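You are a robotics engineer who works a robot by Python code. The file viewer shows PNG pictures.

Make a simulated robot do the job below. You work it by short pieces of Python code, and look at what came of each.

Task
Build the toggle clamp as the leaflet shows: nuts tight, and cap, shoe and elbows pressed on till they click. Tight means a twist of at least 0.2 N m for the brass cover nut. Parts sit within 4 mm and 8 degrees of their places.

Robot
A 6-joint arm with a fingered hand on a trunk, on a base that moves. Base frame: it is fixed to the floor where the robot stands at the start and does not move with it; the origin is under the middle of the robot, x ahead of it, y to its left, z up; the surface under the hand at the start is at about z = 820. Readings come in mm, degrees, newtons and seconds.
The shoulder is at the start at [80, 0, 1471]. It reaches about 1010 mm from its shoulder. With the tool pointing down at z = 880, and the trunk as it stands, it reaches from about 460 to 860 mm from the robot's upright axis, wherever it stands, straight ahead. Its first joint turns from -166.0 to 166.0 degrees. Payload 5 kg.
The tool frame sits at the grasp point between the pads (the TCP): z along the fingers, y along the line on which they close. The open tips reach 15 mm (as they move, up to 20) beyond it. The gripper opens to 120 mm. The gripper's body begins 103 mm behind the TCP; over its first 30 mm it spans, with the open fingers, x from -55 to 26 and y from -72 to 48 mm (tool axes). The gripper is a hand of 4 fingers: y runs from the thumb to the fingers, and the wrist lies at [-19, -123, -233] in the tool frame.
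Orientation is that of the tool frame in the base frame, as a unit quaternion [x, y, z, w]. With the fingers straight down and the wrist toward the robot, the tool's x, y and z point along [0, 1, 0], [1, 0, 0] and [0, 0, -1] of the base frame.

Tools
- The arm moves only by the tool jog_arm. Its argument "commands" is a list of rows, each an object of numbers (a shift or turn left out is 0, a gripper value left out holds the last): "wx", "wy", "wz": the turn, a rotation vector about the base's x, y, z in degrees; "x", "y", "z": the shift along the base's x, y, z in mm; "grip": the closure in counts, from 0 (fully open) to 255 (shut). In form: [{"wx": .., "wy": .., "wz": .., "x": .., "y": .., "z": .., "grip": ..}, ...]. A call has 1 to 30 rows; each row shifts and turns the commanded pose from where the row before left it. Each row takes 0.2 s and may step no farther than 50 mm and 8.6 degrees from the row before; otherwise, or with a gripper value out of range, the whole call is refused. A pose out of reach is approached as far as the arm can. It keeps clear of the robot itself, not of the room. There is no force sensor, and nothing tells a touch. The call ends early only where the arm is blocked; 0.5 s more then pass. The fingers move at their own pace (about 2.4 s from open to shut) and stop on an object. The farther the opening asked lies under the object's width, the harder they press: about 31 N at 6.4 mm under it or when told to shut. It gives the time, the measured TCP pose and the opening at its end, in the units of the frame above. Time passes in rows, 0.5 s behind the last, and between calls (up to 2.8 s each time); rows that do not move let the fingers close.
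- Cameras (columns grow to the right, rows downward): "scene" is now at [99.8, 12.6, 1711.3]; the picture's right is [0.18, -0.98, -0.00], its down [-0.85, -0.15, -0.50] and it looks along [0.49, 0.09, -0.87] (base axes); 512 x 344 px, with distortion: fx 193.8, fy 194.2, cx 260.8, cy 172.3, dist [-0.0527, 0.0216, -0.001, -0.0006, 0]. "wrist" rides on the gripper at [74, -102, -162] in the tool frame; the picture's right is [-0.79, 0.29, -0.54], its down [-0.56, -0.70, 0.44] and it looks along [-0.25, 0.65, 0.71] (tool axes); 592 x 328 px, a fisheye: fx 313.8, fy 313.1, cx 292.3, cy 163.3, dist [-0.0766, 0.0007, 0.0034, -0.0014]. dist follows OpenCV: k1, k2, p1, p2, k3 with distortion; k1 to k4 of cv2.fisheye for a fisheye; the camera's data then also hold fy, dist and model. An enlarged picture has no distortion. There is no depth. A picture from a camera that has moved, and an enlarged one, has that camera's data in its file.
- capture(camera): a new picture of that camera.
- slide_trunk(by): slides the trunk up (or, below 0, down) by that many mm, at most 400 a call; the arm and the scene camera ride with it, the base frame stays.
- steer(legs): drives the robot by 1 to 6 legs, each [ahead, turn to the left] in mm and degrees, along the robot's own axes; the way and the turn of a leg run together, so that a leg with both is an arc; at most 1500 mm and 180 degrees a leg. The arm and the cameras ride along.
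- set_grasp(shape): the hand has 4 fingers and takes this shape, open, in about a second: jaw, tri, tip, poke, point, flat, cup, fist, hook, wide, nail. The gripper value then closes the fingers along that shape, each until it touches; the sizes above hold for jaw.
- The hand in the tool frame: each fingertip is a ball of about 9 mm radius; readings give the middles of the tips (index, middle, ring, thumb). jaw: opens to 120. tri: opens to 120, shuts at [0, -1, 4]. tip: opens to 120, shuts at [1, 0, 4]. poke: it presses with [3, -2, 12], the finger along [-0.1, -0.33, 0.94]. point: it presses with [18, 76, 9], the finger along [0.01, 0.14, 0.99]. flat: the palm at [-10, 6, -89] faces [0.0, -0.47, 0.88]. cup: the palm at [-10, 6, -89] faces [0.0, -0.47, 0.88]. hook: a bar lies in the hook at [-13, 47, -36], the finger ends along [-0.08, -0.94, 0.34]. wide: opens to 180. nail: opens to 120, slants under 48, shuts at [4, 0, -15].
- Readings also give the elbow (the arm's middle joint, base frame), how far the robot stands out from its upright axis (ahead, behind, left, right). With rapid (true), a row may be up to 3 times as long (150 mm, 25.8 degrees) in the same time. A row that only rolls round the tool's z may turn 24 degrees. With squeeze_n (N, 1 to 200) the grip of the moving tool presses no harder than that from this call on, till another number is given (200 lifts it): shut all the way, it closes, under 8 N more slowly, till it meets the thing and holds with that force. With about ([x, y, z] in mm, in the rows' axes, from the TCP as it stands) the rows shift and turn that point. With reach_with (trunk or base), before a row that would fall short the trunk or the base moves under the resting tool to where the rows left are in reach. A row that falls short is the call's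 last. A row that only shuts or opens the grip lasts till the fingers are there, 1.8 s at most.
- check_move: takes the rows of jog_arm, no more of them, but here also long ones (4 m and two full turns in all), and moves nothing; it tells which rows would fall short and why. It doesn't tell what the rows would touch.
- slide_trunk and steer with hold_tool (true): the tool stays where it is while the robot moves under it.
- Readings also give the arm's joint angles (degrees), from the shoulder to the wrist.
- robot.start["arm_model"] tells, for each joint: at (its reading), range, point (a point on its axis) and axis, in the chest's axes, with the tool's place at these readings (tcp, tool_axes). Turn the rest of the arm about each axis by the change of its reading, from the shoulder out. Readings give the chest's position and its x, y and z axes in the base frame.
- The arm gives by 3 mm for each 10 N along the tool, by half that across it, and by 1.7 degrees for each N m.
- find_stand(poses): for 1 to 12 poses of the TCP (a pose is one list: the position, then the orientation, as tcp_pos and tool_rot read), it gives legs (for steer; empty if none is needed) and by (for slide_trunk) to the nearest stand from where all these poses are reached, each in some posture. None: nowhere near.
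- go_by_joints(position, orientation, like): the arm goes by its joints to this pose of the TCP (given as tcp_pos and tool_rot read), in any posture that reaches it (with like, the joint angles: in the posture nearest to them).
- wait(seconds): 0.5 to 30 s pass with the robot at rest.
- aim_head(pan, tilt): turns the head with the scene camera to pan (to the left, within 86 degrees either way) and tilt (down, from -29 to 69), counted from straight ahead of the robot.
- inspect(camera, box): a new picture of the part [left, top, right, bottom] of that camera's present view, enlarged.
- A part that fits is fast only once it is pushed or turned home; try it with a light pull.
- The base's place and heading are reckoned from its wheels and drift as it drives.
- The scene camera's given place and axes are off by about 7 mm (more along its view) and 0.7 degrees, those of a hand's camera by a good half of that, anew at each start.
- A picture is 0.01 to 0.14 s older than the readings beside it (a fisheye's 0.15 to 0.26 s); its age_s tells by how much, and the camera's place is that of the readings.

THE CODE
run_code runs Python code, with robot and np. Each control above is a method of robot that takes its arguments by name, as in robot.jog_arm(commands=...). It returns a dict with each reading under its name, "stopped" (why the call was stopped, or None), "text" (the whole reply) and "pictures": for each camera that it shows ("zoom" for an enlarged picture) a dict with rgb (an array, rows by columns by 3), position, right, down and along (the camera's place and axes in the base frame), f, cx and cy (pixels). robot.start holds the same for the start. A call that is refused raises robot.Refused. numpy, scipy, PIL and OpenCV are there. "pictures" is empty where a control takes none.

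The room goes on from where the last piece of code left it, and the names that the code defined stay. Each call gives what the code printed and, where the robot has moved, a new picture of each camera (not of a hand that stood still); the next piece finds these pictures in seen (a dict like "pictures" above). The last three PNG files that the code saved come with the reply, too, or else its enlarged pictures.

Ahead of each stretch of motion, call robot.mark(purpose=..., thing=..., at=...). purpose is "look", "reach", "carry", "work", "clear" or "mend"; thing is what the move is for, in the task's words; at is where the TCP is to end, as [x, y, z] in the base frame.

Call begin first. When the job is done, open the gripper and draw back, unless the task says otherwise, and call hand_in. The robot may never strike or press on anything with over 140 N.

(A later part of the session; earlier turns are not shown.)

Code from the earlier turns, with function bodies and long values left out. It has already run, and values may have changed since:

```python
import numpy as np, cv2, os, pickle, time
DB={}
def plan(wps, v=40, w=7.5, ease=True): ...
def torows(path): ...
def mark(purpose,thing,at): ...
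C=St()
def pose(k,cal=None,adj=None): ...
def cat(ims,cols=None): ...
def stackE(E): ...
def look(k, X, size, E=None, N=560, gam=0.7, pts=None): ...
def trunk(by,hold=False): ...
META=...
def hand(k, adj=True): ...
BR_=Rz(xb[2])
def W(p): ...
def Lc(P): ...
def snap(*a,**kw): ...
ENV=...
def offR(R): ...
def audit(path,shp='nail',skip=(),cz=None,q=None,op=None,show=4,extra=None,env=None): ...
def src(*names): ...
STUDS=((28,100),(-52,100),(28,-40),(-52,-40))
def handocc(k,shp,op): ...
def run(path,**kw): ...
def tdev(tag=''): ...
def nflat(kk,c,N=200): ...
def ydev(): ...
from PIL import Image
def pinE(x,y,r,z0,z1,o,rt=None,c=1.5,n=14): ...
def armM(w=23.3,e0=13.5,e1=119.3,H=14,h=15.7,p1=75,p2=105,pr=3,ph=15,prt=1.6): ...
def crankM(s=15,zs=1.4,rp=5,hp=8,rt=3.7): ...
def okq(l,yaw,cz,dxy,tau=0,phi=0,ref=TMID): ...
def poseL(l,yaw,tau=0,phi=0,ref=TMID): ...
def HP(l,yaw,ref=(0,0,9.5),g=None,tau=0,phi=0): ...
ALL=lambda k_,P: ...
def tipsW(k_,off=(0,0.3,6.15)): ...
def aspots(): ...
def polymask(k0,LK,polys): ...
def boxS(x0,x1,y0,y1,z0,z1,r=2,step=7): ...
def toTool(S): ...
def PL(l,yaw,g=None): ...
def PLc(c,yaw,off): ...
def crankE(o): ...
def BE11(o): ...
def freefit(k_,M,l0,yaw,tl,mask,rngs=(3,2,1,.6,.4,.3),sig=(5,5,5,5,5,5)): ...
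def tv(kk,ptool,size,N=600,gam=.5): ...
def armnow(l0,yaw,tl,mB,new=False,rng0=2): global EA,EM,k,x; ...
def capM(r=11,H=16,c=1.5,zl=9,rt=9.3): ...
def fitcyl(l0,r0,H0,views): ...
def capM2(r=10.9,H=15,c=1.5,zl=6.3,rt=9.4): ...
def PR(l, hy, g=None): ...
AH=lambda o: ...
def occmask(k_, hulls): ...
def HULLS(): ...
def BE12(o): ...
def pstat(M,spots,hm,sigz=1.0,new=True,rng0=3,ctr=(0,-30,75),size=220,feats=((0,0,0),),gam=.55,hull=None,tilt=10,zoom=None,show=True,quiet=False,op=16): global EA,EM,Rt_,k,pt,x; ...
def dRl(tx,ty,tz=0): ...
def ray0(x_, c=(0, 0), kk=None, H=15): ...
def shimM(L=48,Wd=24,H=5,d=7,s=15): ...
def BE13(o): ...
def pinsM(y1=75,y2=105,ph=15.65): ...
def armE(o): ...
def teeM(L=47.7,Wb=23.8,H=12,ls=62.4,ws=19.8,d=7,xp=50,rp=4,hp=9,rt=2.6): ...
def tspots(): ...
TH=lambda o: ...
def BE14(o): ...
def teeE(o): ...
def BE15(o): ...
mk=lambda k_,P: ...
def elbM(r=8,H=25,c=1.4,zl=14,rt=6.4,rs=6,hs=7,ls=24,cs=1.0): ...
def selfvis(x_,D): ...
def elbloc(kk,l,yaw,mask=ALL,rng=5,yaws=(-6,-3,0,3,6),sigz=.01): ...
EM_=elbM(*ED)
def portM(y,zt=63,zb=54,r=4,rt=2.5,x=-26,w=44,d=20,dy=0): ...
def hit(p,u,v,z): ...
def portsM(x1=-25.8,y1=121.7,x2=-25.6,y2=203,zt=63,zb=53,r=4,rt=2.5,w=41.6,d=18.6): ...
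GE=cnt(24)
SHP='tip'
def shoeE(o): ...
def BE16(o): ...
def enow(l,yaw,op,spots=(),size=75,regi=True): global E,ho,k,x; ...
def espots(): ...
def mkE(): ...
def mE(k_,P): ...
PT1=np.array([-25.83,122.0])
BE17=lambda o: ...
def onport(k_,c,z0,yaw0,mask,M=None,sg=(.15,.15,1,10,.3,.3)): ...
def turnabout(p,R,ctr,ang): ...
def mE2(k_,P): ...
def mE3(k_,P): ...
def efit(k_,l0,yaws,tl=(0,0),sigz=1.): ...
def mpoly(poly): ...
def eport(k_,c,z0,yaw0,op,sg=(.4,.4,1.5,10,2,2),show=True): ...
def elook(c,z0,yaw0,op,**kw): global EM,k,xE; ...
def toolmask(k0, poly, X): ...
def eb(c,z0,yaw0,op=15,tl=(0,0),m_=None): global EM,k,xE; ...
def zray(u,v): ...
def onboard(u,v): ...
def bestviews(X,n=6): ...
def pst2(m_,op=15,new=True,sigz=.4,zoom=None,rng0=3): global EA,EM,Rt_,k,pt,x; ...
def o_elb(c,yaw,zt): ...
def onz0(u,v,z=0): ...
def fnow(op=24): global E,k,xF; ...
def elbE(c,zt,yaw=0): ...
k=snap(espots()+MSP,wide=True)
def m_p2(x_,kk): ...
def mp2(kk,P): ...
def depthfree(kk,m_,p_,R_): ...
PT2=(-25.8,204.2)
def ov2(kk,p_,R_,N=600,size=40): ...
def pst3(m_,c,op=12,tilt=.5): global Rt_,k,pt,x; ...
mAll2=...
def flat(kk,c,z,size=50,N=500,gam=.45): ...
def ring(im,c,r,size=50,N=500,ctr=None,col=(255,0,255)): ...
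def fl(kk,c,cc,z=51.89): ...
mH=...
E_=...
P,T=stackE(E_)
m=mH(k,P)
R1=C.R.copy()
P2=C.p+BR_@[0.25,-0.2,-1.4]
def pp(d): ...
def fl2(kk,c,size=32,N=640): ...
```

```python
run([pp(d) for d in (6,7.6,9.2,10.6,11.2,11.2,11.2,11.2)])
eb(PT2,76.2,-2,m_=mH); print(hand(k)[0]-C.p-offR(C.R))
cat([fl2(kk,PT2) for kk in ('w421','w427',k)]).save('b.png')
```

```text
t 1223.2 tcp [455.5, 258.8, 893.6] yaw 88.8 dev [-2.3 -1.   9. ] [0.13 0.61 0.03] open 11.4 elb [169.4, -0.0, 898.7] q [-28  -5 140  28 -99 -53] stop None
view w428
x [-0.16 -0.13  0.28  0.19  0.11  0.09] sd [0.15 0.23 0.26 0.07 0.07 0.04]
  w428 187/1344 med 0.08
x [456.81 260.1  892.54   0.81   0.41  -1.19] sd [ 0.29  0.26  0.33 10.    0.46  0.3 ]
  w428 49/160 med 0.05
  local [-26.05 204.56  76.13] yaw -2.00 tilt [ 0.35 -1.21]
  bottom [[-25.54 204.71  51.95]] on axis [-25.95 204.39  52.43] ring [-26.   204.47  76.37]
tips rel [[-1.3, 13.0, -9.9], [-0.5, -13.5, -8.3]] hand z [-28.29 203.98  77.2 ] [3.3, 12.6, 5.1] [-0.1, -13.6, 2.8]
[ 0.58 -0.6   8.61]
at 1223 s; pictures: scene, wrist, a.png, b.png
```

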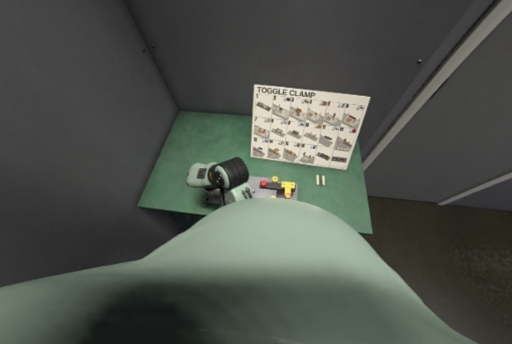

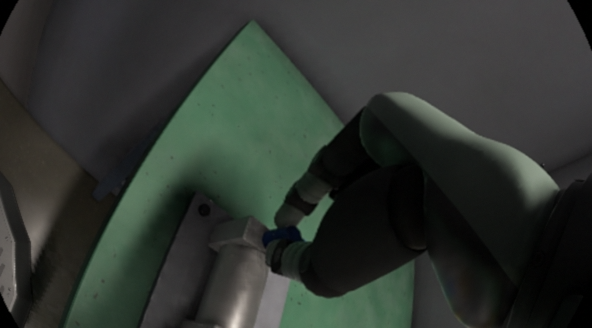

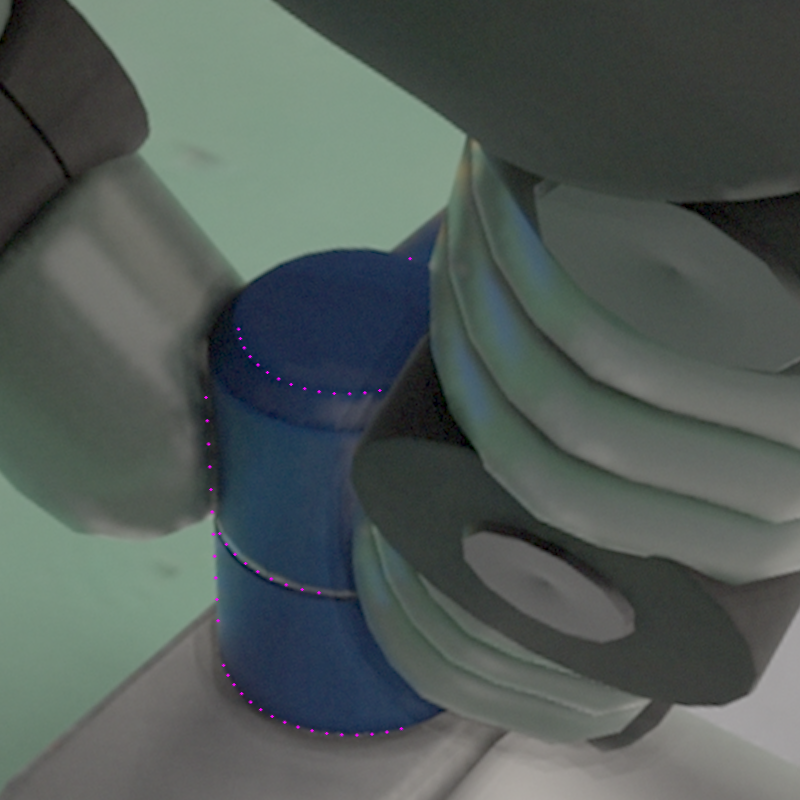

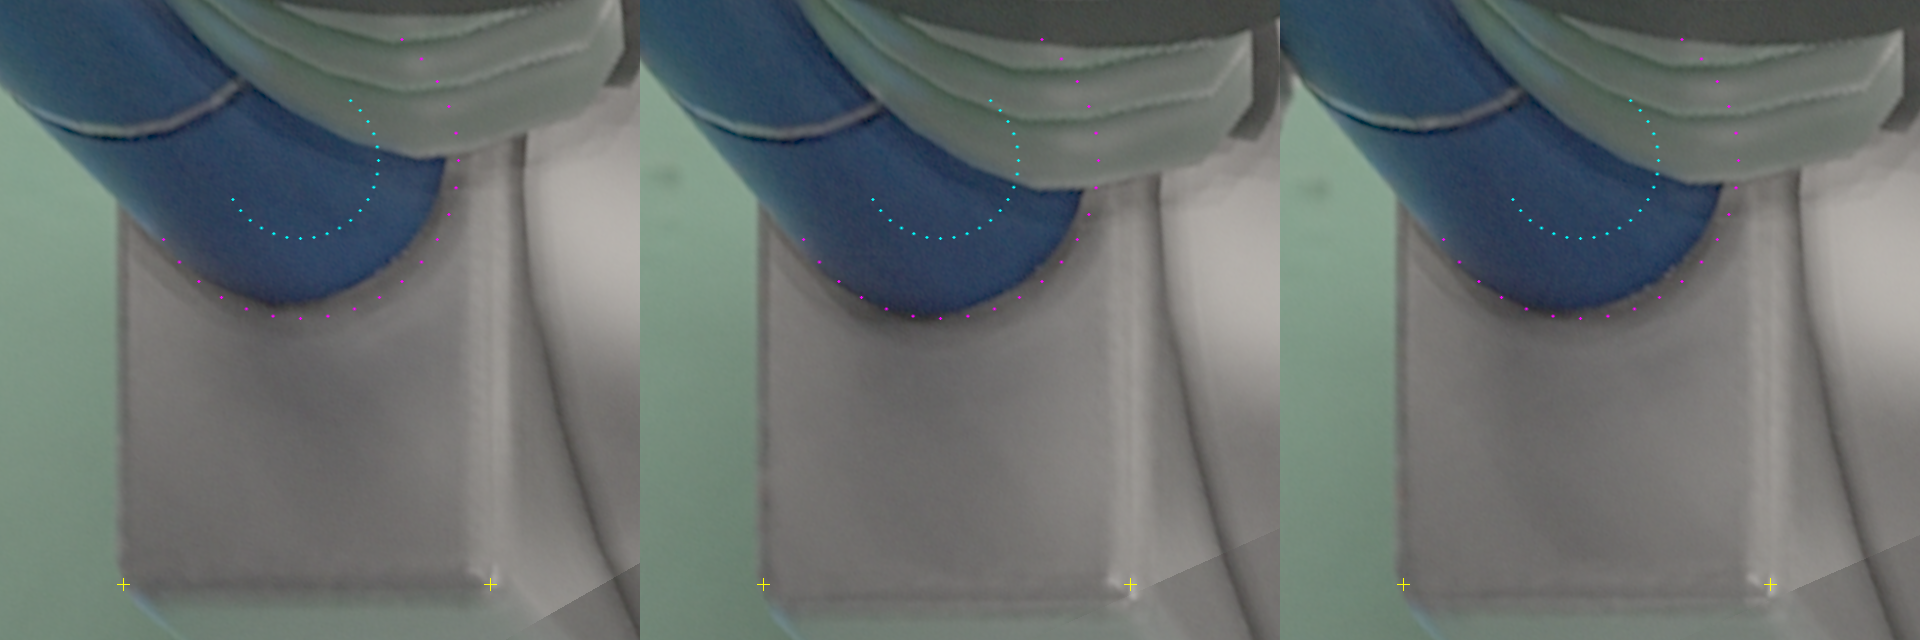

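```python
mark('work','check far blue elbow with a light pull',P2+[0,0,1])
run([pp(d) for d in (9,6.5,4.2,2.6,2.2,2.2)])
run([pp(d) for d in (2.2,2.2,2.2,2.2,2.2)],squeeze_n=3); print(C.r['fingertips'])
mW=lambda k_,P: handocc(k_,SHP,14)(k_,P)|mAll2(k_,P)
eb(PT2,76.2,-2,m_=mAll2); print(hand(k)[0]-C.p-offR(C.R))
run([pp(d) for d in (1.3,.4,-.5,-1.2,-1.2,-1.2,-1.2)])
eb(PT2,76.2,-2,m_=mAll2); print(hand(k)[0]-C.p-offR(C.R))
```

```text
t 1224.5 tcp [455.9, 258.5, 893.8] yaw 88.8 dev [-1.2 -1.   0.2] [0.02 0.84 0.02] open 11.0 elb [172.8, 2.3, 898.2] q [ -28   -4  140   27 -100  -52] stop None
t 1226.0 tcp [454.3, 259.3, 894.8] yaw 89.0 dev [-2.8 -0.2  1.2] [-0.13  0.97  0.23] open 11.0 elb [175.4, 3.3, 899.9] q [ -28   -4  140   28 -100  -52] stop None
[[2.4, 13.4, 5.3], [-11.0, -3.4, -64.3], [-32.8, -7.4, -74.1], [0.0, -16.1, 2.9]]
view w429
x [-0.55 -0.47  0.44  0.08  0.17  0.02] sd [0.16 0.23 0.26 0.06 0.07 0.04]
  w429 184/1344 med 0.09
x [456.8  259.96 892.47   1.21   0.85  -0.92] sd [0.26 0.25 0.3  0.96 0.4  0.29]
  w429 71/160 med 0.05
  local [-26.07 204.42  76.06] yaw -1.60 tilt [ 0.8  -0.96]
  bottom [[-25.66 204.76  51.88]] on axis [-26.02 204.49  52.32] ring [-26.01 204.48  76.24]
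tips rel [[-1.4, 14.9, -8.3], [-1.6, -14.8, -6.9]] hand z [-29.22 205.07  78.67] [2.4, 13.4, 5.3] [0.0, -16.1, 2.9]
[0.31 0.74 1.09]
t 1227.5 tcp [454.5, 258.0, 896.0] yaw 89.0 dev [-2.4 -1.4 -1. ] [-0.24  1.19  0.22] open 10.9 elb [174.3, 5.7, 900.1] q [ -28   -4  140   28 -101  -52] stop None
view w430
x [0.28 0.21 0.19 0.1  0.12 0.08] sd [0.16 0.21 0.24 0.06 0.07 0.04]
  w430 190/1344 med 0.08
x [456.79 259.83 892.29   1.62   1.36  -1.07] sd [0.25 0.24 0.3  0.77 0.41 0.31]
  w430 72/160 med 0.04
  local [-26.09 204.28  75.88] yaw -1.19 tilt [ 1.3  -1.13]
  bottom [[-25.61 204.83  51.71]] on axis [-26.04 204.51  52.23] ring [-25.99 204.45  76.07]
tips rel [[-1.3, 14.8, -6.5], [-1.4, -15.2, -5.5]] hand z [-28.98 204.53  79.86] [2.5, 13.8, 4.8] [0.0, -16.1, 2.9]
[ 0.77  0.31 -1.13]
at 1228 s; pictures: scene, wrist, a.png
```

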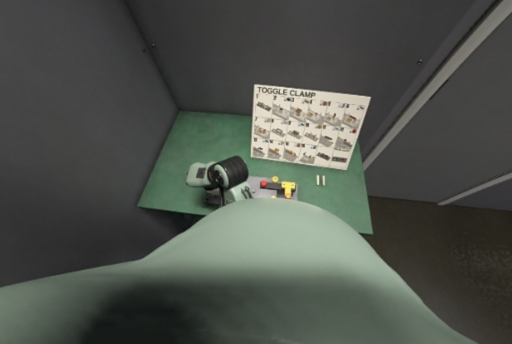

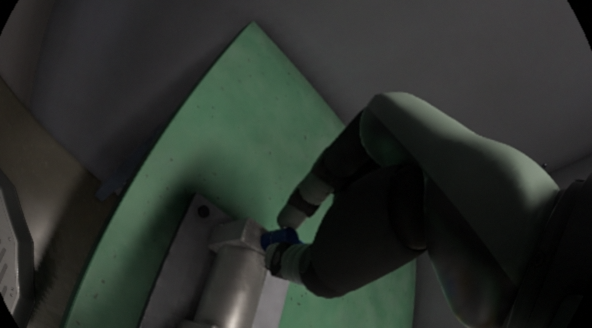

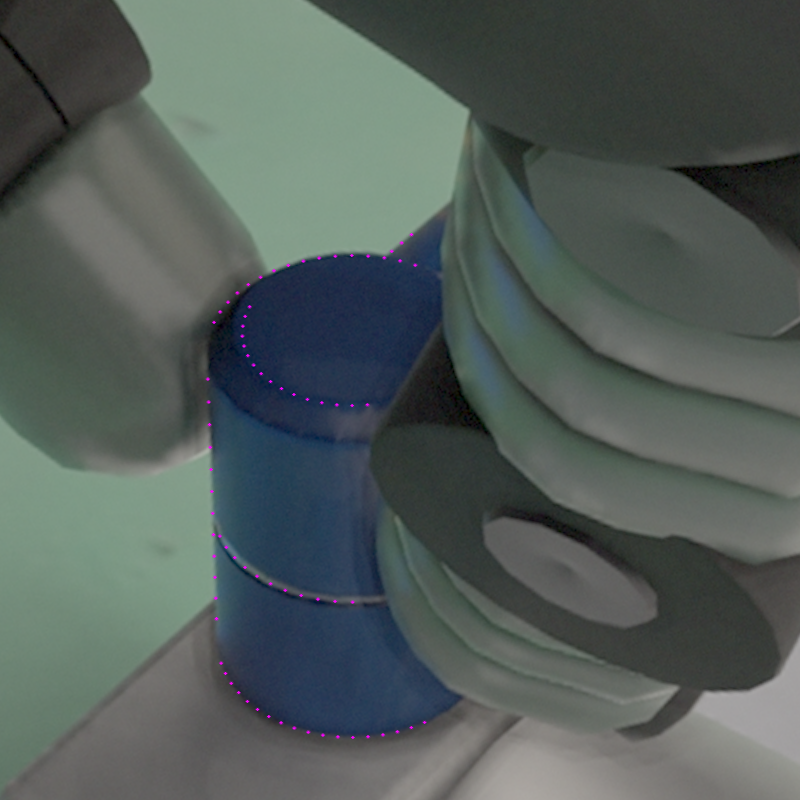

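```python
P0=C.p.copy(); R0=C.R.copy()
ENV['elb2']=o_elb(PT2,0,76.2)
mark('clear','far blue elbow',P0+[0,0,32])
pa=[(P0-[0,0,.8],R0,GE),(P0-[0,0,.5],R0,GE)]+[(P0+[0,0,d],R0,GE) for d in (4,12,21,28,32,32,32,32)]
audit(pa,'tip',op=24,skip=('port2',))
tx=robot.check_move(commands=torows(pa))['text']; print(tx[:100])
run(pa,squeeze_n=10)
elook(PT2,76.1,-1,24)
x1=eport(k,PT1,75.7,1,24,show=False)
cat([look(k,W((-20,163,62)),170,None,N=900,gam=.5)]).save('b.png')
```

```text
margins [136.3  61.7   3.3 136.1   8.7 119.2] err 0.00 max step [0.  1.1 0.8 0.2 1.8 0.9]
rows 10 [(3.6, 'thumb', 'elb2', 0), (7.2, 'thumb', 'cyl', 0), (35.6, 'thumb', 'elb1', 0), (44.8, 'thumb', 'port1', 0)]
every row is in reach
fingertips at the last pose, as now bent (base frame): [[456.0, 273.0, 924.0],
t 1230.5 tcp [456.6, 258.7, 928.2] yaw 88.9 dev [-0.3 -0.7 -0.8] [-0.11  0.84  0.11] open 21.8 elb [199.2, 17.0, 898.7] q [ -28    0  143   28 -107  -49] stop None
view w431
x [-0.47  0.96  1.76 -0.23  0.22 -0.03] sd [0.24 0.22 0.22 0.05 0.08 0.04]
  w431 270/1344 med 0.13
x [456.5  259.57 892.56   3.14   1.09  -0.47] sd [0.23 0.2  0.33 0.45 0.25 0.25]
  w431 113/160 med 0.05
  local [-26.39 204.04  76.15] yaw 0.32 tilt [ 1.07 -0.52]
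  bottom [[-26.17 204.49  51.97]] on axis [-26.07 204.56  51.83]
tips rel [[2.6, 22.3, 27.5], [0.9, -21.1, 26.4]] mid [ 1.74  0.62 26.94] axis in tool [10.95 -2.68 41.38] [1.1, 21.0, 4.9] [-0.4, -22.4, 4.3]
x [461.17 177.83 892.03   3.71  -0.12   0.28] sd [0.25 0.06 0.35 0.21 0.43 0.3 ]
  w431 117/160 med 0.06
  local [-25.74 122.17  75.61] yaw 0.89 tilt [-0.11  0.28]
  bottom [[-25.86 122.12  51.43]] on axis [-25.84 122.13  51.42]
at 1231 s; pictures: scene, wrist, a.png, b.png
```

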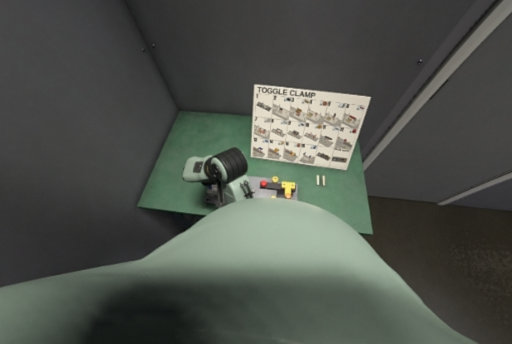

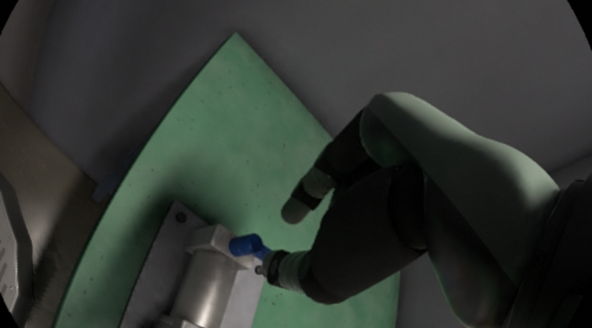

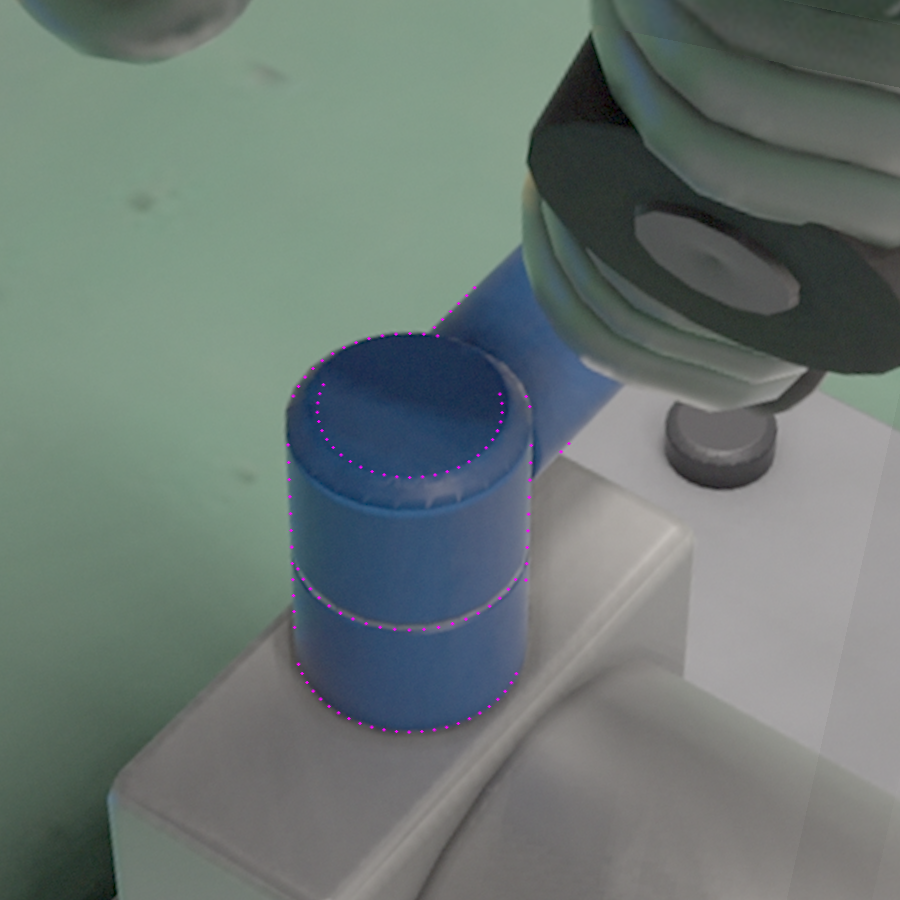

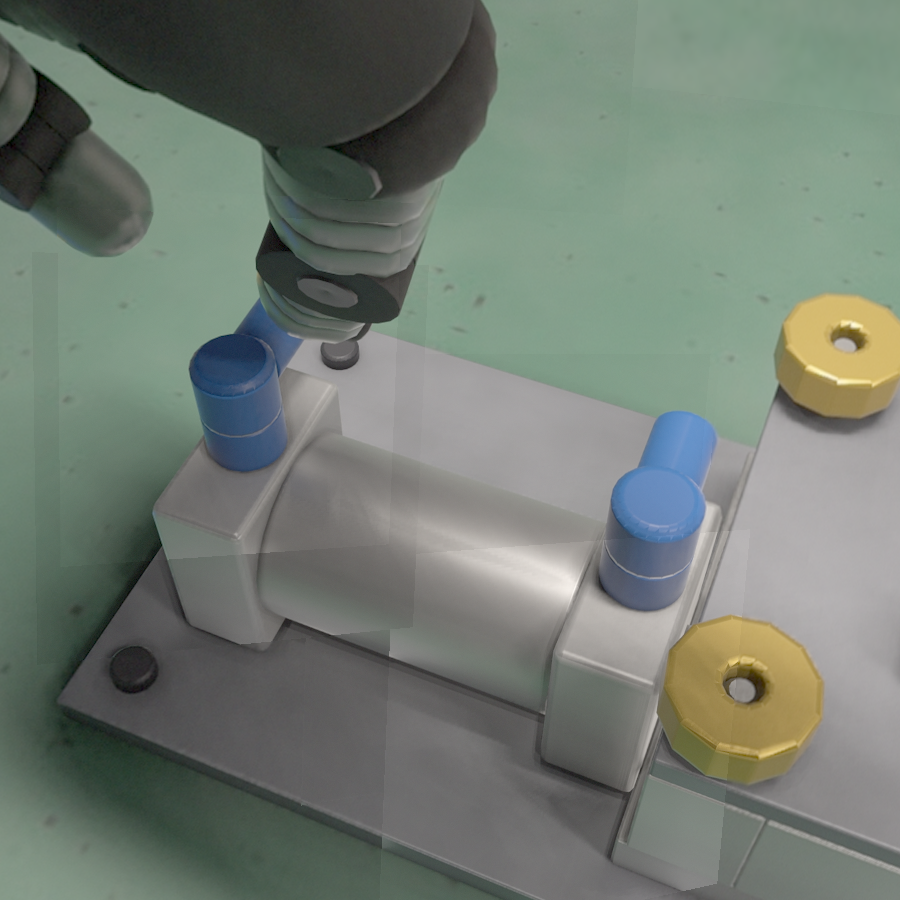

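```python
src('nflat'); print(STUDS)
for kk in ('w384','w410','w416','w431'):
    for s in ('FL','NL'):
        try: print(kk,s,nflat(kk,s))
        except Exception as e:
            try: print(kk,s,nflat(kk,STUDS[s]))
            except Exception as e2: print(kk,s,'err',e,e2)
```

```text
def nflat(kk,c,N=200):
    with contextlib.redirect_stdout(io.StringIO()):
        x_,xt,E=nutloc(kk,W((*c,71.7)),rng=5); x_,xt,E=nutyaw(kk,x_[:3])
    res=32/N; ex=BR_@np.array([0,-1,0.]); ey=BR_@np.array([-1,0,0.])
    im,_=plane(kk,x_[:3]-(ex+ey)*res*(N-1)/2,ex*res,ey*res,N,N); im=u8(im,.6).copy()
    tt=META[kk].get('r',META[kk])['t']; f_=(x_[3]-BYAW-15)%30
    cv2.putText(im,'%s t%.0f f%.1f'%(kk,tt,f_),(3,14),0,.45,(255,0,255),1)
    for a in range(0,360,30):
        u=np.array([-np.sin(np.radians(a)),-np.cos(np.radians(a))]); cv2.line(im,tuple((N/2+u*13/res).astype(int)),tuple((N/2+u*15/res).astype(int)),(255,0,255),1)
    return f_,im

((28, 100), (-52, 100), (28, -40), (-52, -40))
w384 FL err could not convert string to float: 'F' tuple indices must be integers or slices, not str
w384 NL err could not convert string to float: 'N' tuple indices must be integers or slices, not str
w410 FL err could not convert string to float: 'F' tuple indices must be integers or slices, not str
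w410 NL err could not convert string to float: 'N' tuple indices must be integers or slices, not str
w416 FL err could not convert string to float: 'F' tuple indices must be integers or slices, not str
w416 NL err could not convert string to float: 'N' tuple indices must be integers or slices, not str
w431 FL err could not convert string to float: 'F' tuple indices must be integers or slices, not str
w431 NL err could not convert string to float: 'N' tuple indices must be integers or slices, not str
at 1231 s; pictures: none, as the robot has not moved
```

```python
rows=[]
for c in STUDS[:2]:
    ims=[]
    for kk in ('w384','w392','w404','w410','w416','w431'):
        try: f_,im=nflat(kk,c,N=280); ims.append(im); print(c,kk,round(f_,1))
        except Exception as e: print(c,kk,e); ims.append(np.zeros((280,280,3),np.uint8))
    rows.append(np.hstack(ims))
Image.fromarray(np.vstack(rows)).save('a.png')
```

```text
(28, 100) w384 17.2
(28, 100) w392 17.2
(28, 100) w404 17.2
(28, 100) w410 17.3
(28, 100) w416 17.9
(28, 100) w431 18.5
(-52, 100) w384 10.2
(-52, 100) w392 8.7
(-52, 100) w404 8.6
(-52, 100) w410 7.6
(-52, 100) w416 11.9
(-52, 100) w431 8.8
at 1231 s; pictures: a.png
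```

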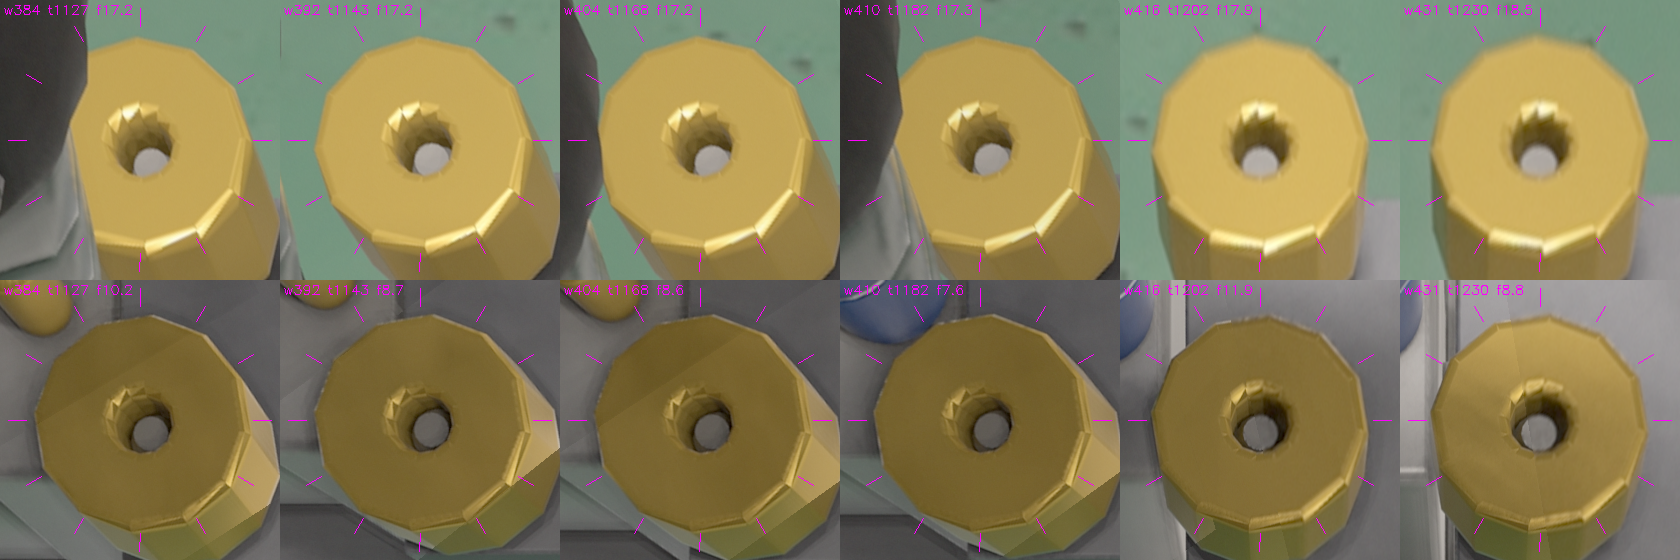

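```python
def tileres(kk,X):
    best=0
    for p in DB[kk]:
        if 'dist' in p and np.any(p.get('dist',0)): continue
        v=X-np.array(p['position']); z=v@np.array(p['along'])
        if z<10: continue
        u_=p['cx']+p['f']*(v@np.array(p['right']))/z; v_=p['cy']+p['f']*(v@np.array(p['down']))/z; H,W_=p['rgb'].shape[:2]; mg=p['f']*13/z
        if mg<u_<W_-mg and mg<v_<H-mg: best=max(best,min(p['f'],1900)/z)
    return best
def tof(kk): return META[kk].get('r',META[kk])['t']
ks=[kk for kk in DB if kk[0]=='w' and kk in META and int(kk[1:])>=300]
print([(kk,round(tof(kk))) for kk in ks][::6])
HIST={}
for c in STUDS:
    X=W((*c,71.7)); out=[]
    for kk in ks:
        if int(kk[1:])>384 and int(kk[1:])%6: continue
        if tileres(kk,X)<3.0: continue
        try: f_,im=nflat(kk,c,N=200)
        except Exception as e: continue
        o=Lc(pose(kk)[0])-[*c,71.7]; out.append((kk,round(tof(kk)),round(f_,1),round(np.degrees(np.arctan2(o[1],o[0]))),im))
    HIST[c]=out; print(c,[a[:4] for a in out])
```

```text
[('w300', 933), ('w306', 945), ('w312', 962), ('w318', 976), ('w324', 985), ('w330', 998), ('w336', 1011), ('w342', 1028), ('w348', 1040), ('w354', 1051), ('w360', 1071), ('w366', 1084), ('w372', 1104), ('w378', 1111), ('w384', 1127), ('w390', 1138), ('w396', 1151), ('w402', 1164), ('w408', 1178), ('w414', 1194), ('w420', 1208), ('w426', 1220)]
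(28, 100) [('w300', 933, np.float64(5.0), 92), ('w307', 948, np.float64(15.3), 176), ('w315', 971, np.float64(6.8), -177), ('w316', 971, np.float64(6.7), -177), ('w317', 975, np.float64(23.0), 159), ('w318', 976, np.float64(29.7), 133), ('w319', 979, np.float64(4.0), 167), ('w320', 979, np.float64(3.4), 167), ('w321', 982, np.float64(2.1), 151), ('w322', 983, np.float64(1.1), 135), ('w323', 984, np.float64(22.2), 119), ('w324', 985, np.float64(15.3), 105), ('w325', 986, np.float64(16.8), 104), ('w326', 986, np.float64(17.0), 103), ('w327', 994, np.float64(15.2), -98), ('w328', 996, np.float64(15.9), -101), ('w329', 996, np.float64(16.2), -101), ('w330', 998, np.float64(17.8), -102), ('w331', 1000, np.float64(15.9), -101), ('w332', 1002, np.float64(19.4), -102), ('w341', 1026, np.float64(16.8), -158), ('w342', 1028, np.float64(15.6), -155), ('w343', 1029, np.float64(16.9), -156), ('w344', 1030, np.float64(16.7), -156), ('w345', 1031, np.float64(16.5), -156), ('w346', 1032, np.float64(17.0), -156), ('w347', 1036, np.float64(17.6), -156), ('w353', 1050, np.float64(17.0), -132), ('w354', 1051, np.float64(17.1), -131), ('w355', 1052, np.float64(17.0), -131), ('w356', 1056, np.float64(17.2), -131), ('w368', 1090, np.float64(12.1), -130), ('w372', 1104, np.float64(17.5), -136), ('w373', 1105, np.float64(17.1), -138), ('w374', 1107, np.float64(17.2), -137), ('w375', 1108, np.float64(16.9), -137), ('w376', 1109, np.float64(16.9), -137), ('w377', 1111, np.float64(17.4), -137), ('w378', 1111, np.float64(17.1), -137), ('w379', 1114, np.float64(17.0), -138), ('w384', 1127, np.float64(17.2), -156), ('w390', 1138, np.float64(23.4), -160), ('w396', 1151, np.float64(17.7), -154), ('w402', 1164, np.float64(16.0), -151), ('w408', 1178, np.float64(15.8), -150), ('w420', 1208, np.float64(17.7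), -178), ('w426', 1220, np.float64(17.6), 178)]
(-52, 100) [('w300', 933, np.float64(5.1), 53), ('w301', 934, np.float64(23.8), 37), ('w302', 940, np.float64(23.5), -115), ('w303', 942, np.float64(24.7), -131), ('w304', 943, np.float64(14.3), -147), ('w305', 944, np.float64(6.1), -163), ('w306', 945, np.float64(1.8), -175), ('w307', 948, np.float64(7.6), 174), ('w314', 966, np.float64(2.8), -108), ('w316', 971, np.float64(10.5), -171), ('w319', 979, np.float64(7.5), 145), ('w320', 979, np.float64(11.2), 144), ('w327', 994, np.float64(6.5), -20), ('w328', 996, np.float64(8.7), -21), ('w329', 996, np.float64(9.2), -21), ('w332', 1002, np.float64(7.5), -18), ('w341', 1026, np.float64(8.7), -140), ('w342', 1028, np.float64(9.4), -137), ('w343', 1029, np.float64(8.6), -138), ('w344', 1030, np.float64(8.5), -138), ('w345', 1031, np.float64(8.8), -138), ('w346', 1032, np.float64(9.4), -138), ('w347', 1036, np.float64(9.2), -139), ('w353', 1050, np.float64(8.5), -109), ('w354', 1051, np.float64(8.6), -107), ('w355', 1052, np.float64(8.7), -108), ('w356', 1056, np.float64(8.6), -108), ('w372', 1104, np.float64(8.9), -122), ('w373', 1105, np.float64(9.0), -124), ('w374', 1107, np.float64(9.0), -124), ('w375', 1108, np.float64(9.0), -124), ('w376', 1109, np.float64(9.2), -124), ('w377', 1111, np.float64(9.1), -124), ('w378', 1111, np.float64(9.3), -124), ('w379', 1114, np.float64(8.8), -124), ('w381', 1120, np.float64(14.3), -74), ('w382', 1121, np.float64(13.6), -75), ('w384', 1127, np.float64(10.2), -140), ('w390', 1138, np.float64(9.8), -148), ('w396', 1151, np.float64(9.9), -138), ('w402', 1164, np.float64(8.2), -132), ('w408', 1178, np.float64(8.3), -130), ('w420', 1208, np.float64(7.2), -176), ('w426', 1220, np.float64(8.2), 176)]
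(28, -40) [('w311', 956, np.float64(2.7), 145), ('w312', 962, np.float64(2.9), -167), ('w313', 965, np.float64(21.5), 170), ('w314', 966, np.float64(21.3), 146), ('w327', 994, np.float64(22.7), 92), ('w333', 1008, np.float64(21.0), 61), ('w334', 1008, np.float64(22.1), 61), ('w335', 1010, np.float64(23.8), 59), ('w336', 1011, np.float64(24.0), 59), ('w337', 1011, np.float64(23.9), 58), ('w353', 1050, np.float64(22.7), -179), ('w354', 1051, np.float64(22.2), -177), ('w355', 1052, np.float64(22.8), -177), ('w356', 1056, np.float64(22.0), -178), ('w364', 1081, np.float64(22.2), 70), ('w365', 1082, np.float64(22.1), 80), ('w366', 1084, np.float64(22.7), 80), ('w367', 1085, np.float64(23.6), 79), ('w368', 1090, np.float64(23.3), 109), ('w372', 1104, np.float64(13.6), -164), ('w373', 1105, np.float64(24.7), -167), ('w374', 1107, np.float64(21.2), -166), ('w375', 1108, np.float64(22.7), -167), ('w376', 1109, np.float64(16.7), -166), ('w377', 1111, np.float64(0.6), -167), ('w378', 1111, np.float64(21.1), -167), ('w379', 1114, np.float64(25.3), -167), ('w381', 1120, np.float64(26.2), -83)]
(-52, -40) [('w308', 952, np.float64(13.8), -176), ('w309', 954, np.float64(10.6), 159), ('w310', 956, np.float64(29.4), 135), ('w311', 956, np.float64(19.0), 124), ('w313', 965, np.float64(21.1), 154), ('w341', 1026, np.float64(20.4), 136), ('w342', 1028, np.float64(20.1), 139), ('w343', 1029, np.float64(20.1), 137), ('w344', 1030, np.float64(20.1), 138), ('w345', 1031, np.float64(20.0), 138), ('w346', 1032, np.float64(20.5), 137), ('w347', 1036, np.float64(20.8), 139), ('w353', 1050, np.float64(22.0), -178), ('w354', 1051, np.float64(19.2), -172), ('w355', 1052, np.float64(20.1), -172), ('w356', 1056, np.float64(21.3), -174), ('w364', 1081, np.float64(20.6), 28), ('w365', 1082, np.float64(21.5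), 30), ('w366', 1084, np.float64(20.9), 30), ('w367', 1085, np.float64(21.3), 30), ('w368', 1090, np.float64(21.4), 65), ('w372', 1104, np.float64(20.7), -154), ('w373', 1105, np.float64(21.8), -159), ('w374', 1107, np.float64(21.3), -158), ('w375', 1108, np.float64(21.5), -159), ('w376', 1109, np.float64(21.2), -159), ('w377', 1111, np.float64(21.3), -159), ('w378', 1111, np.float64(21.8), -159), ('w379', 1114, np.float64(20.8), -159), ('w381', 1120, np.float64(21.4), -66), ('w382', 1121, np.float64(15.9), -67)]
at 1231 s; pictures: none, as the robot has not moved
```

```python
print(META['w375'].keys())
for i in list(range(341,348))+list(range(372,381)):
    kk='w%d'%i; M_=META[kk]; r_=M_.get('r',M_)
    print(kk,round(r_['t'],1),'tcp',np.round(r_['tcp_pos'],1),'open',r_['opening'],{a:np.round(b,1).tolist() for a,b in M_.items() if a in ('p','cmd','g')},'visual hand',Lc(hand(kk)[0]).round(2))
A=[look('w%d'%i,W((-49.5,-90,93)),50,None,N=480,gam=.5) for i in range(372,380)]
Image.fromarray(np.vstack([np.hstack(A[:4]),np.hstack(A[4:])])).save('a.png')
```

```text
dict_keys(['p', 'R', 'g', 'r'])
w341 1025.8 tcp [491.   57.  917.7] open 13.7 {'p': [491.7, 55.6, 919.3], 'g': 238.0} visual hand [ -1.82  -0.48 102.2 ]
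w342 1027.5 tcp [490.5  54.5 912.9] open 13.1 {'p': [490.8, 55.3, 913.4], 'g': 238.0} visual hand [-2.71 -2.86 97.23]
w343 1028.8 tcp [490.4  56.  909.2] open 12.3 {'p': [490.7, 56.4, 908.2], 'g': 238.0} visual hand [-2.92 -1.48 92.7 ]
w344 1030.0 tcp [490.4  55.9 907. ] open 11.1 {'p': [490.7, 56.4, 904.2], 'g': 247.0} visual hand [-2.57 -1.7  91.08]
w345 1030.9 tcp [490.6  56.1 906. ] open 10.4 {'p': [490.7, 56.4, 900.2], 'g': 247.0} visual hand [-1.54 -2.11 89.47]
w346 1032.5 tcp [489.4  55.3 908.2] open 9.5 {'p': [490.7, 56.4, 911.7], 'g': 247.0} visual hand [-3.38 -1.01 92.37]
w347 1035.7 tcp [489.   55.  939.4] open 29.5 {'p': [490.7, 56.4, 939.5], 'g': 193.0} visual hand [ -3.36  -2.   123.13]
w372 1103.8 tcp [448.6 -38.4 939.5] open 9.9 {'p': [448.6, -38.5, 938.5], 'g': 245.0} visual hand [-48.86 -92.2  122.45]
w373 1104.9 tcp [447.4 -38.1 936.8] open 9.9 {'p': [447.6, -39.0, 937.9], 'g': 245.0} visual hand [-50.02 -92.48 121.76]
w374 1106.8 tcp [447.4 -39.  928.9] open 9.9 {'p': [447.6, -38.7, 928.9], 'g': 245.0} visual hand [-49.63 -93.46 112.86]
w375 1108.3 tcp [447.4 -37.6 925.7] open 11.2 {'p': [447.4, -37.9, 921.9], 'g': 253.0} visual hand [-49.72 -92.89 109.08]
w376 1109.2 tcp [447.7 -37.7 925.2] open 10.6 {'p': [447.4, -37.9, 917.4], 'g': 253.0} visual hand [-49.72 -93.06 108.22]
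w377 1110.6 tcp [446.8 -36.9 928.2] open 10.1 {'p': [447.4, -37.9, 927.9], 'g': 253.0} visual hand [-49.68 -92.2  111.03]
w378 1111.2 tcp [448.4 -37.  930.1] open 9.9 {'p': [447.4, -37.9, 929.6], 'g': 253.0} visual hand [-49.49 -91.99 112.21]
w379 1114.3 tcp [448.6 -38.9 958.2] open 27.7 {'p': [447.4, -38.3, 958.3], 'g': 199.0} visual hand [-49.41 -92.01 138.58]
w380 1119.9 tcp [595.1 -78.6 870.7] open 23.7 {'p': [593.2, -79.9, 869.9], 'g': 206.0} visual hand [  94.58 -139.39   54.29]
at 1231 s; pictures: a.png
```

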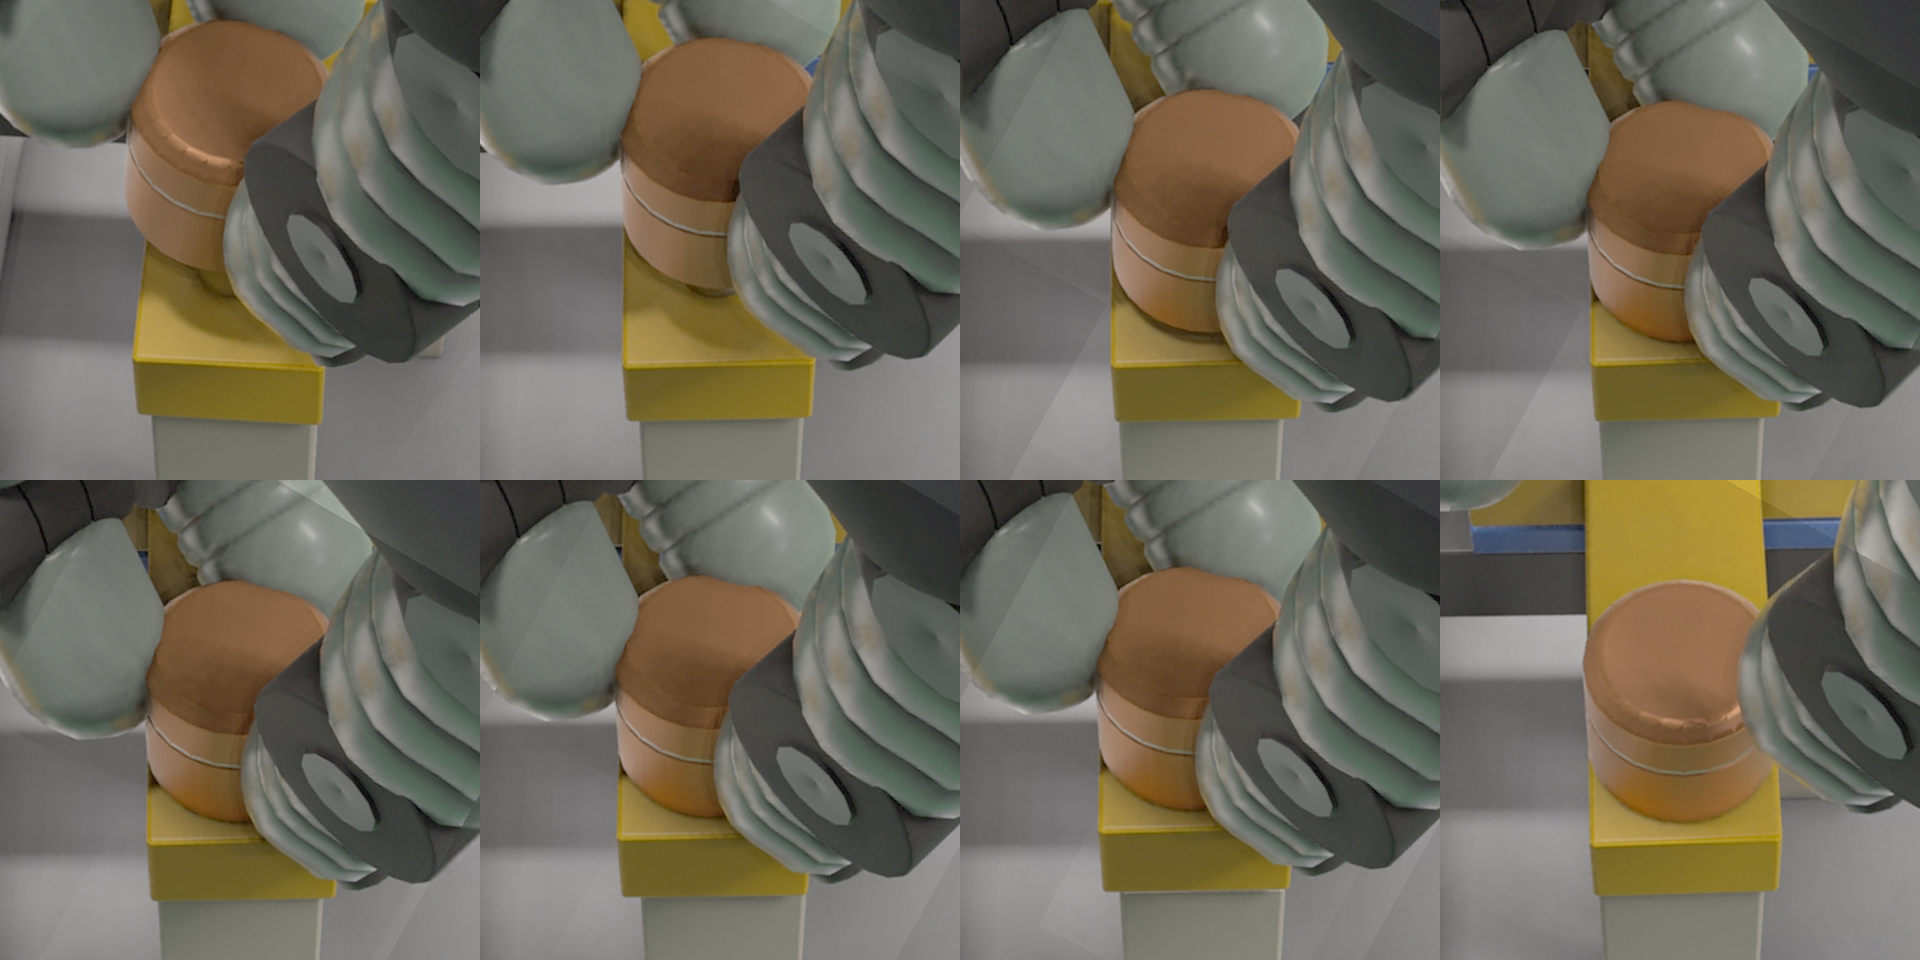

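```python
p=C.p+BR_@[45,15,55]
pa=plan([(p,C.R,0)],v=9)
pa=[(a,b,max(0,GE-(i+1)*GE/len(pa))) for i,(a,b,g) in enumerate(pa)]
audit(pa,'tip',show=4); audit([pa[2]],'tip',op=120,show=3); audit([pa[-1]],'tip',op=120,show=3)
tx=robot.check_move(commands=torows(pa))['text']; print(tx[:60]); assert 'every row is in reach' in tx
mark('clear','toggle clamp',p+[0,0,180])
run(pa)
r=trunk(180)
print(C.r['opening'],Lc(np.array(C.r['tcp_pos'])))
```

```text
margins [136.2  66.6   3.4 133.7   0.  122.9] err 0.02 max step [0.1 1.4 0.5 0.3 1.1 0.5]
rows 11 [(23.1, 'thumb', 'elb2', 0), (37.4, 'thumb', 'port2', 0), (42.7, 'thumb', 'cyl', 0), (47.3, 'thumb', 'elb1', 0)]
margins [136.5  69.5   4.  135.5   6.  123.9] err 0.00 max step 
rows 1 [(29.5, 'thumb', 'elb1', 0), (43.0, 'thumb', 'port1', 0), (46.6, 'thumb', 'nutNL', 0)]
margins [137.2  79.1   6.9 133.7   0.  127.1] err 0.02 max step 
rows 1 [(75.6, 'thumb', 'elb1', 0), (79.4, 'elbow', 'table', 0), (81.8, 'thumb', 'nutFL', 0)]
every row is in reach
fingertips at the last pose, as now be
t 1233.2 tcp [501.2, 276.7, 983.9] yaw 88.8 dev [ 0.1  0.1 -0.1] [-0.21  0.97 -0.01] open 74.0 elb [279.9, 57.8, 921.3] q [ -27   13  140   31 -116  -44] stop None
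t 1235.9 tcp [501.1, 274.7, 1163.5] yaw 88.9 dev [ 0.  -1.9 -0.5] [0.   1.08 0.14] open 114.7 elb [280.6, 55.5, 1100.8] q [ -27   13  140   31 -115  -45] stop None
chest [84.7, -1.6, 1489.5] 182.5
114.7 [ 18.9  216.96 347.09]
at 1236 s; pictures: scene, wrist
```

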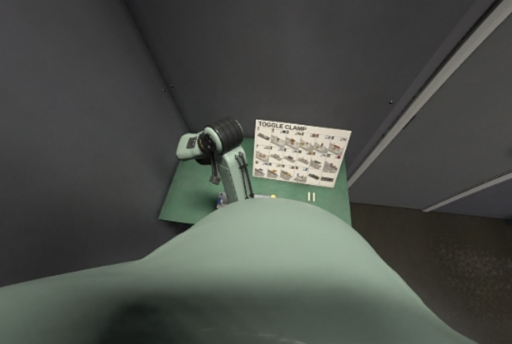

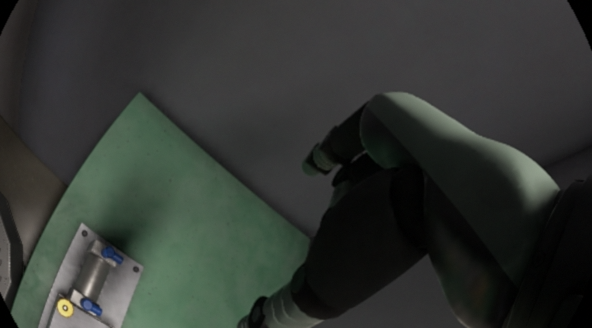

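```python
try:
    k=snap([(W((-20,204,60)),70),(W((-20,122,60)),80),(W((-10,60,60)),200),(W((-10,-60,70)),160)],wide=True)
    cat([look(k,W((-15,50,60)),420,None,N=1000,gam=.55)]).save('a.png')
    x1=eport(k,PT1,75.7,1,115,sg=(3,3,.01,10,.5,.5),show=False); x2=eport(k,PT2,75.9,0,115,sg=(3,3,.01,10,.5,.5),show=False)
except Exception as e: print('err',e)
```

```text
view w432
x [460.99 177.48 892.11   3.83   0.06   0.08] sd [0.05 0.05 0.01 0.28 0.34 0.34]
  w432 115/160 med 0.08
  local [-25.93 121.83  75.7 ] yaw 1.02 tilt [0.07 0.07]
  bottom [[-25.96 121.86  51.52]] on axis [-25.83 121.86  50.81]
x [457.13 259.27 892.31   3.61   0.39  -0.05] sd [0.05 0.04 0.01 0.28 0.19 0.19]
  w432 143/160 med 0.05
  local [-25.77 203.71  75.9 ] yaw 0.79 tilt [ 0.38 -0.07]
  bottom [[-25.74 203.87  51.72]] on axis [-25.61 204.01  51.02]
at 1236 s; pictures: a.png
```

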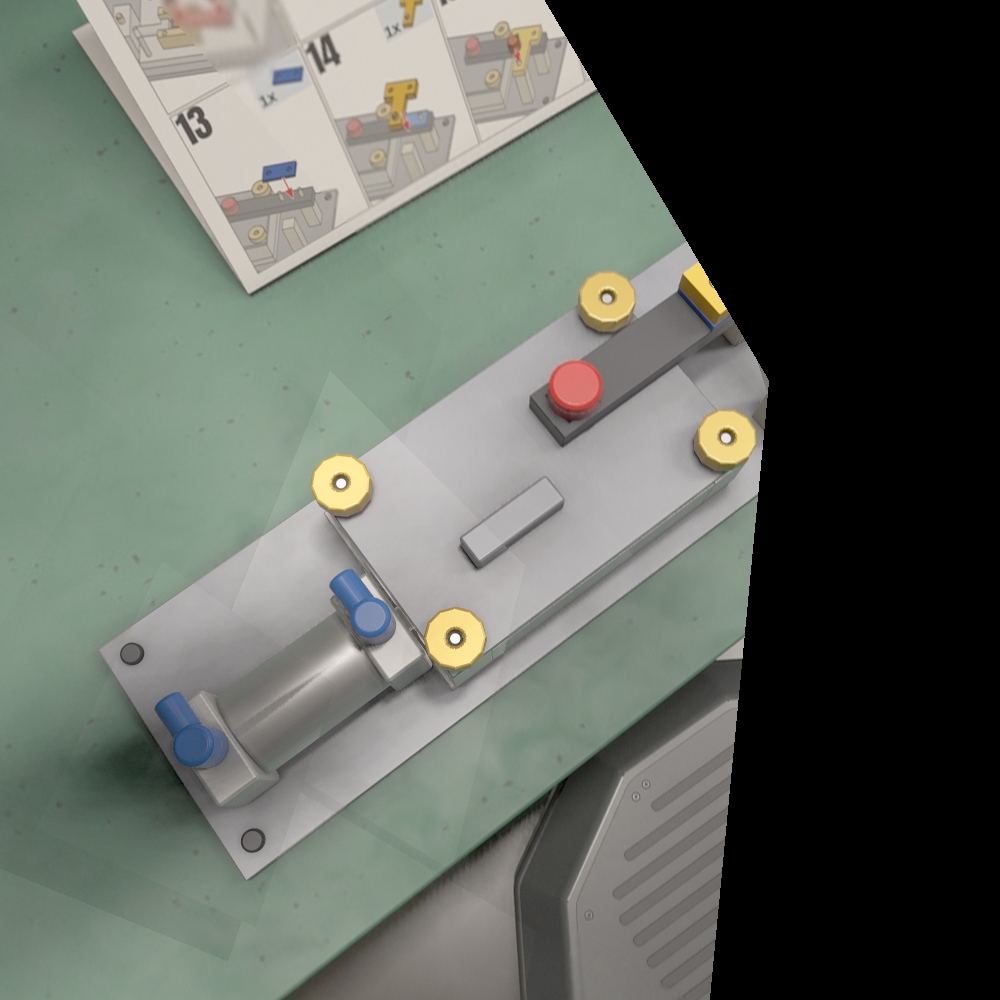

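```python
ims=[]
for c,ref in zip(STUDS,(17,8.7,22.5,21)):
    f_,im=nflat(k,c,N=320); ims.append(im); print(c,round(f_,1),'after tightening',ref)
Image.fromarray(np.hstack(ims)).save('a.png')
r=robot.inspect(camera='scene',box=[240,110,360,215]); Image.fromarray(r['pictures']['zoom']['rgb']).resize((1000,875),Image.LANCZOS).save('b.png')
```

```text
(28, 100) 16.5 after tightening 17
(-52, 100) 9.4 after tightening 8.7
(28, -40) 24.5 after tightening 22.5
(-52, -40) 23.7 after tightening 21
at 1236 s; pictures: a.png, b.png
```

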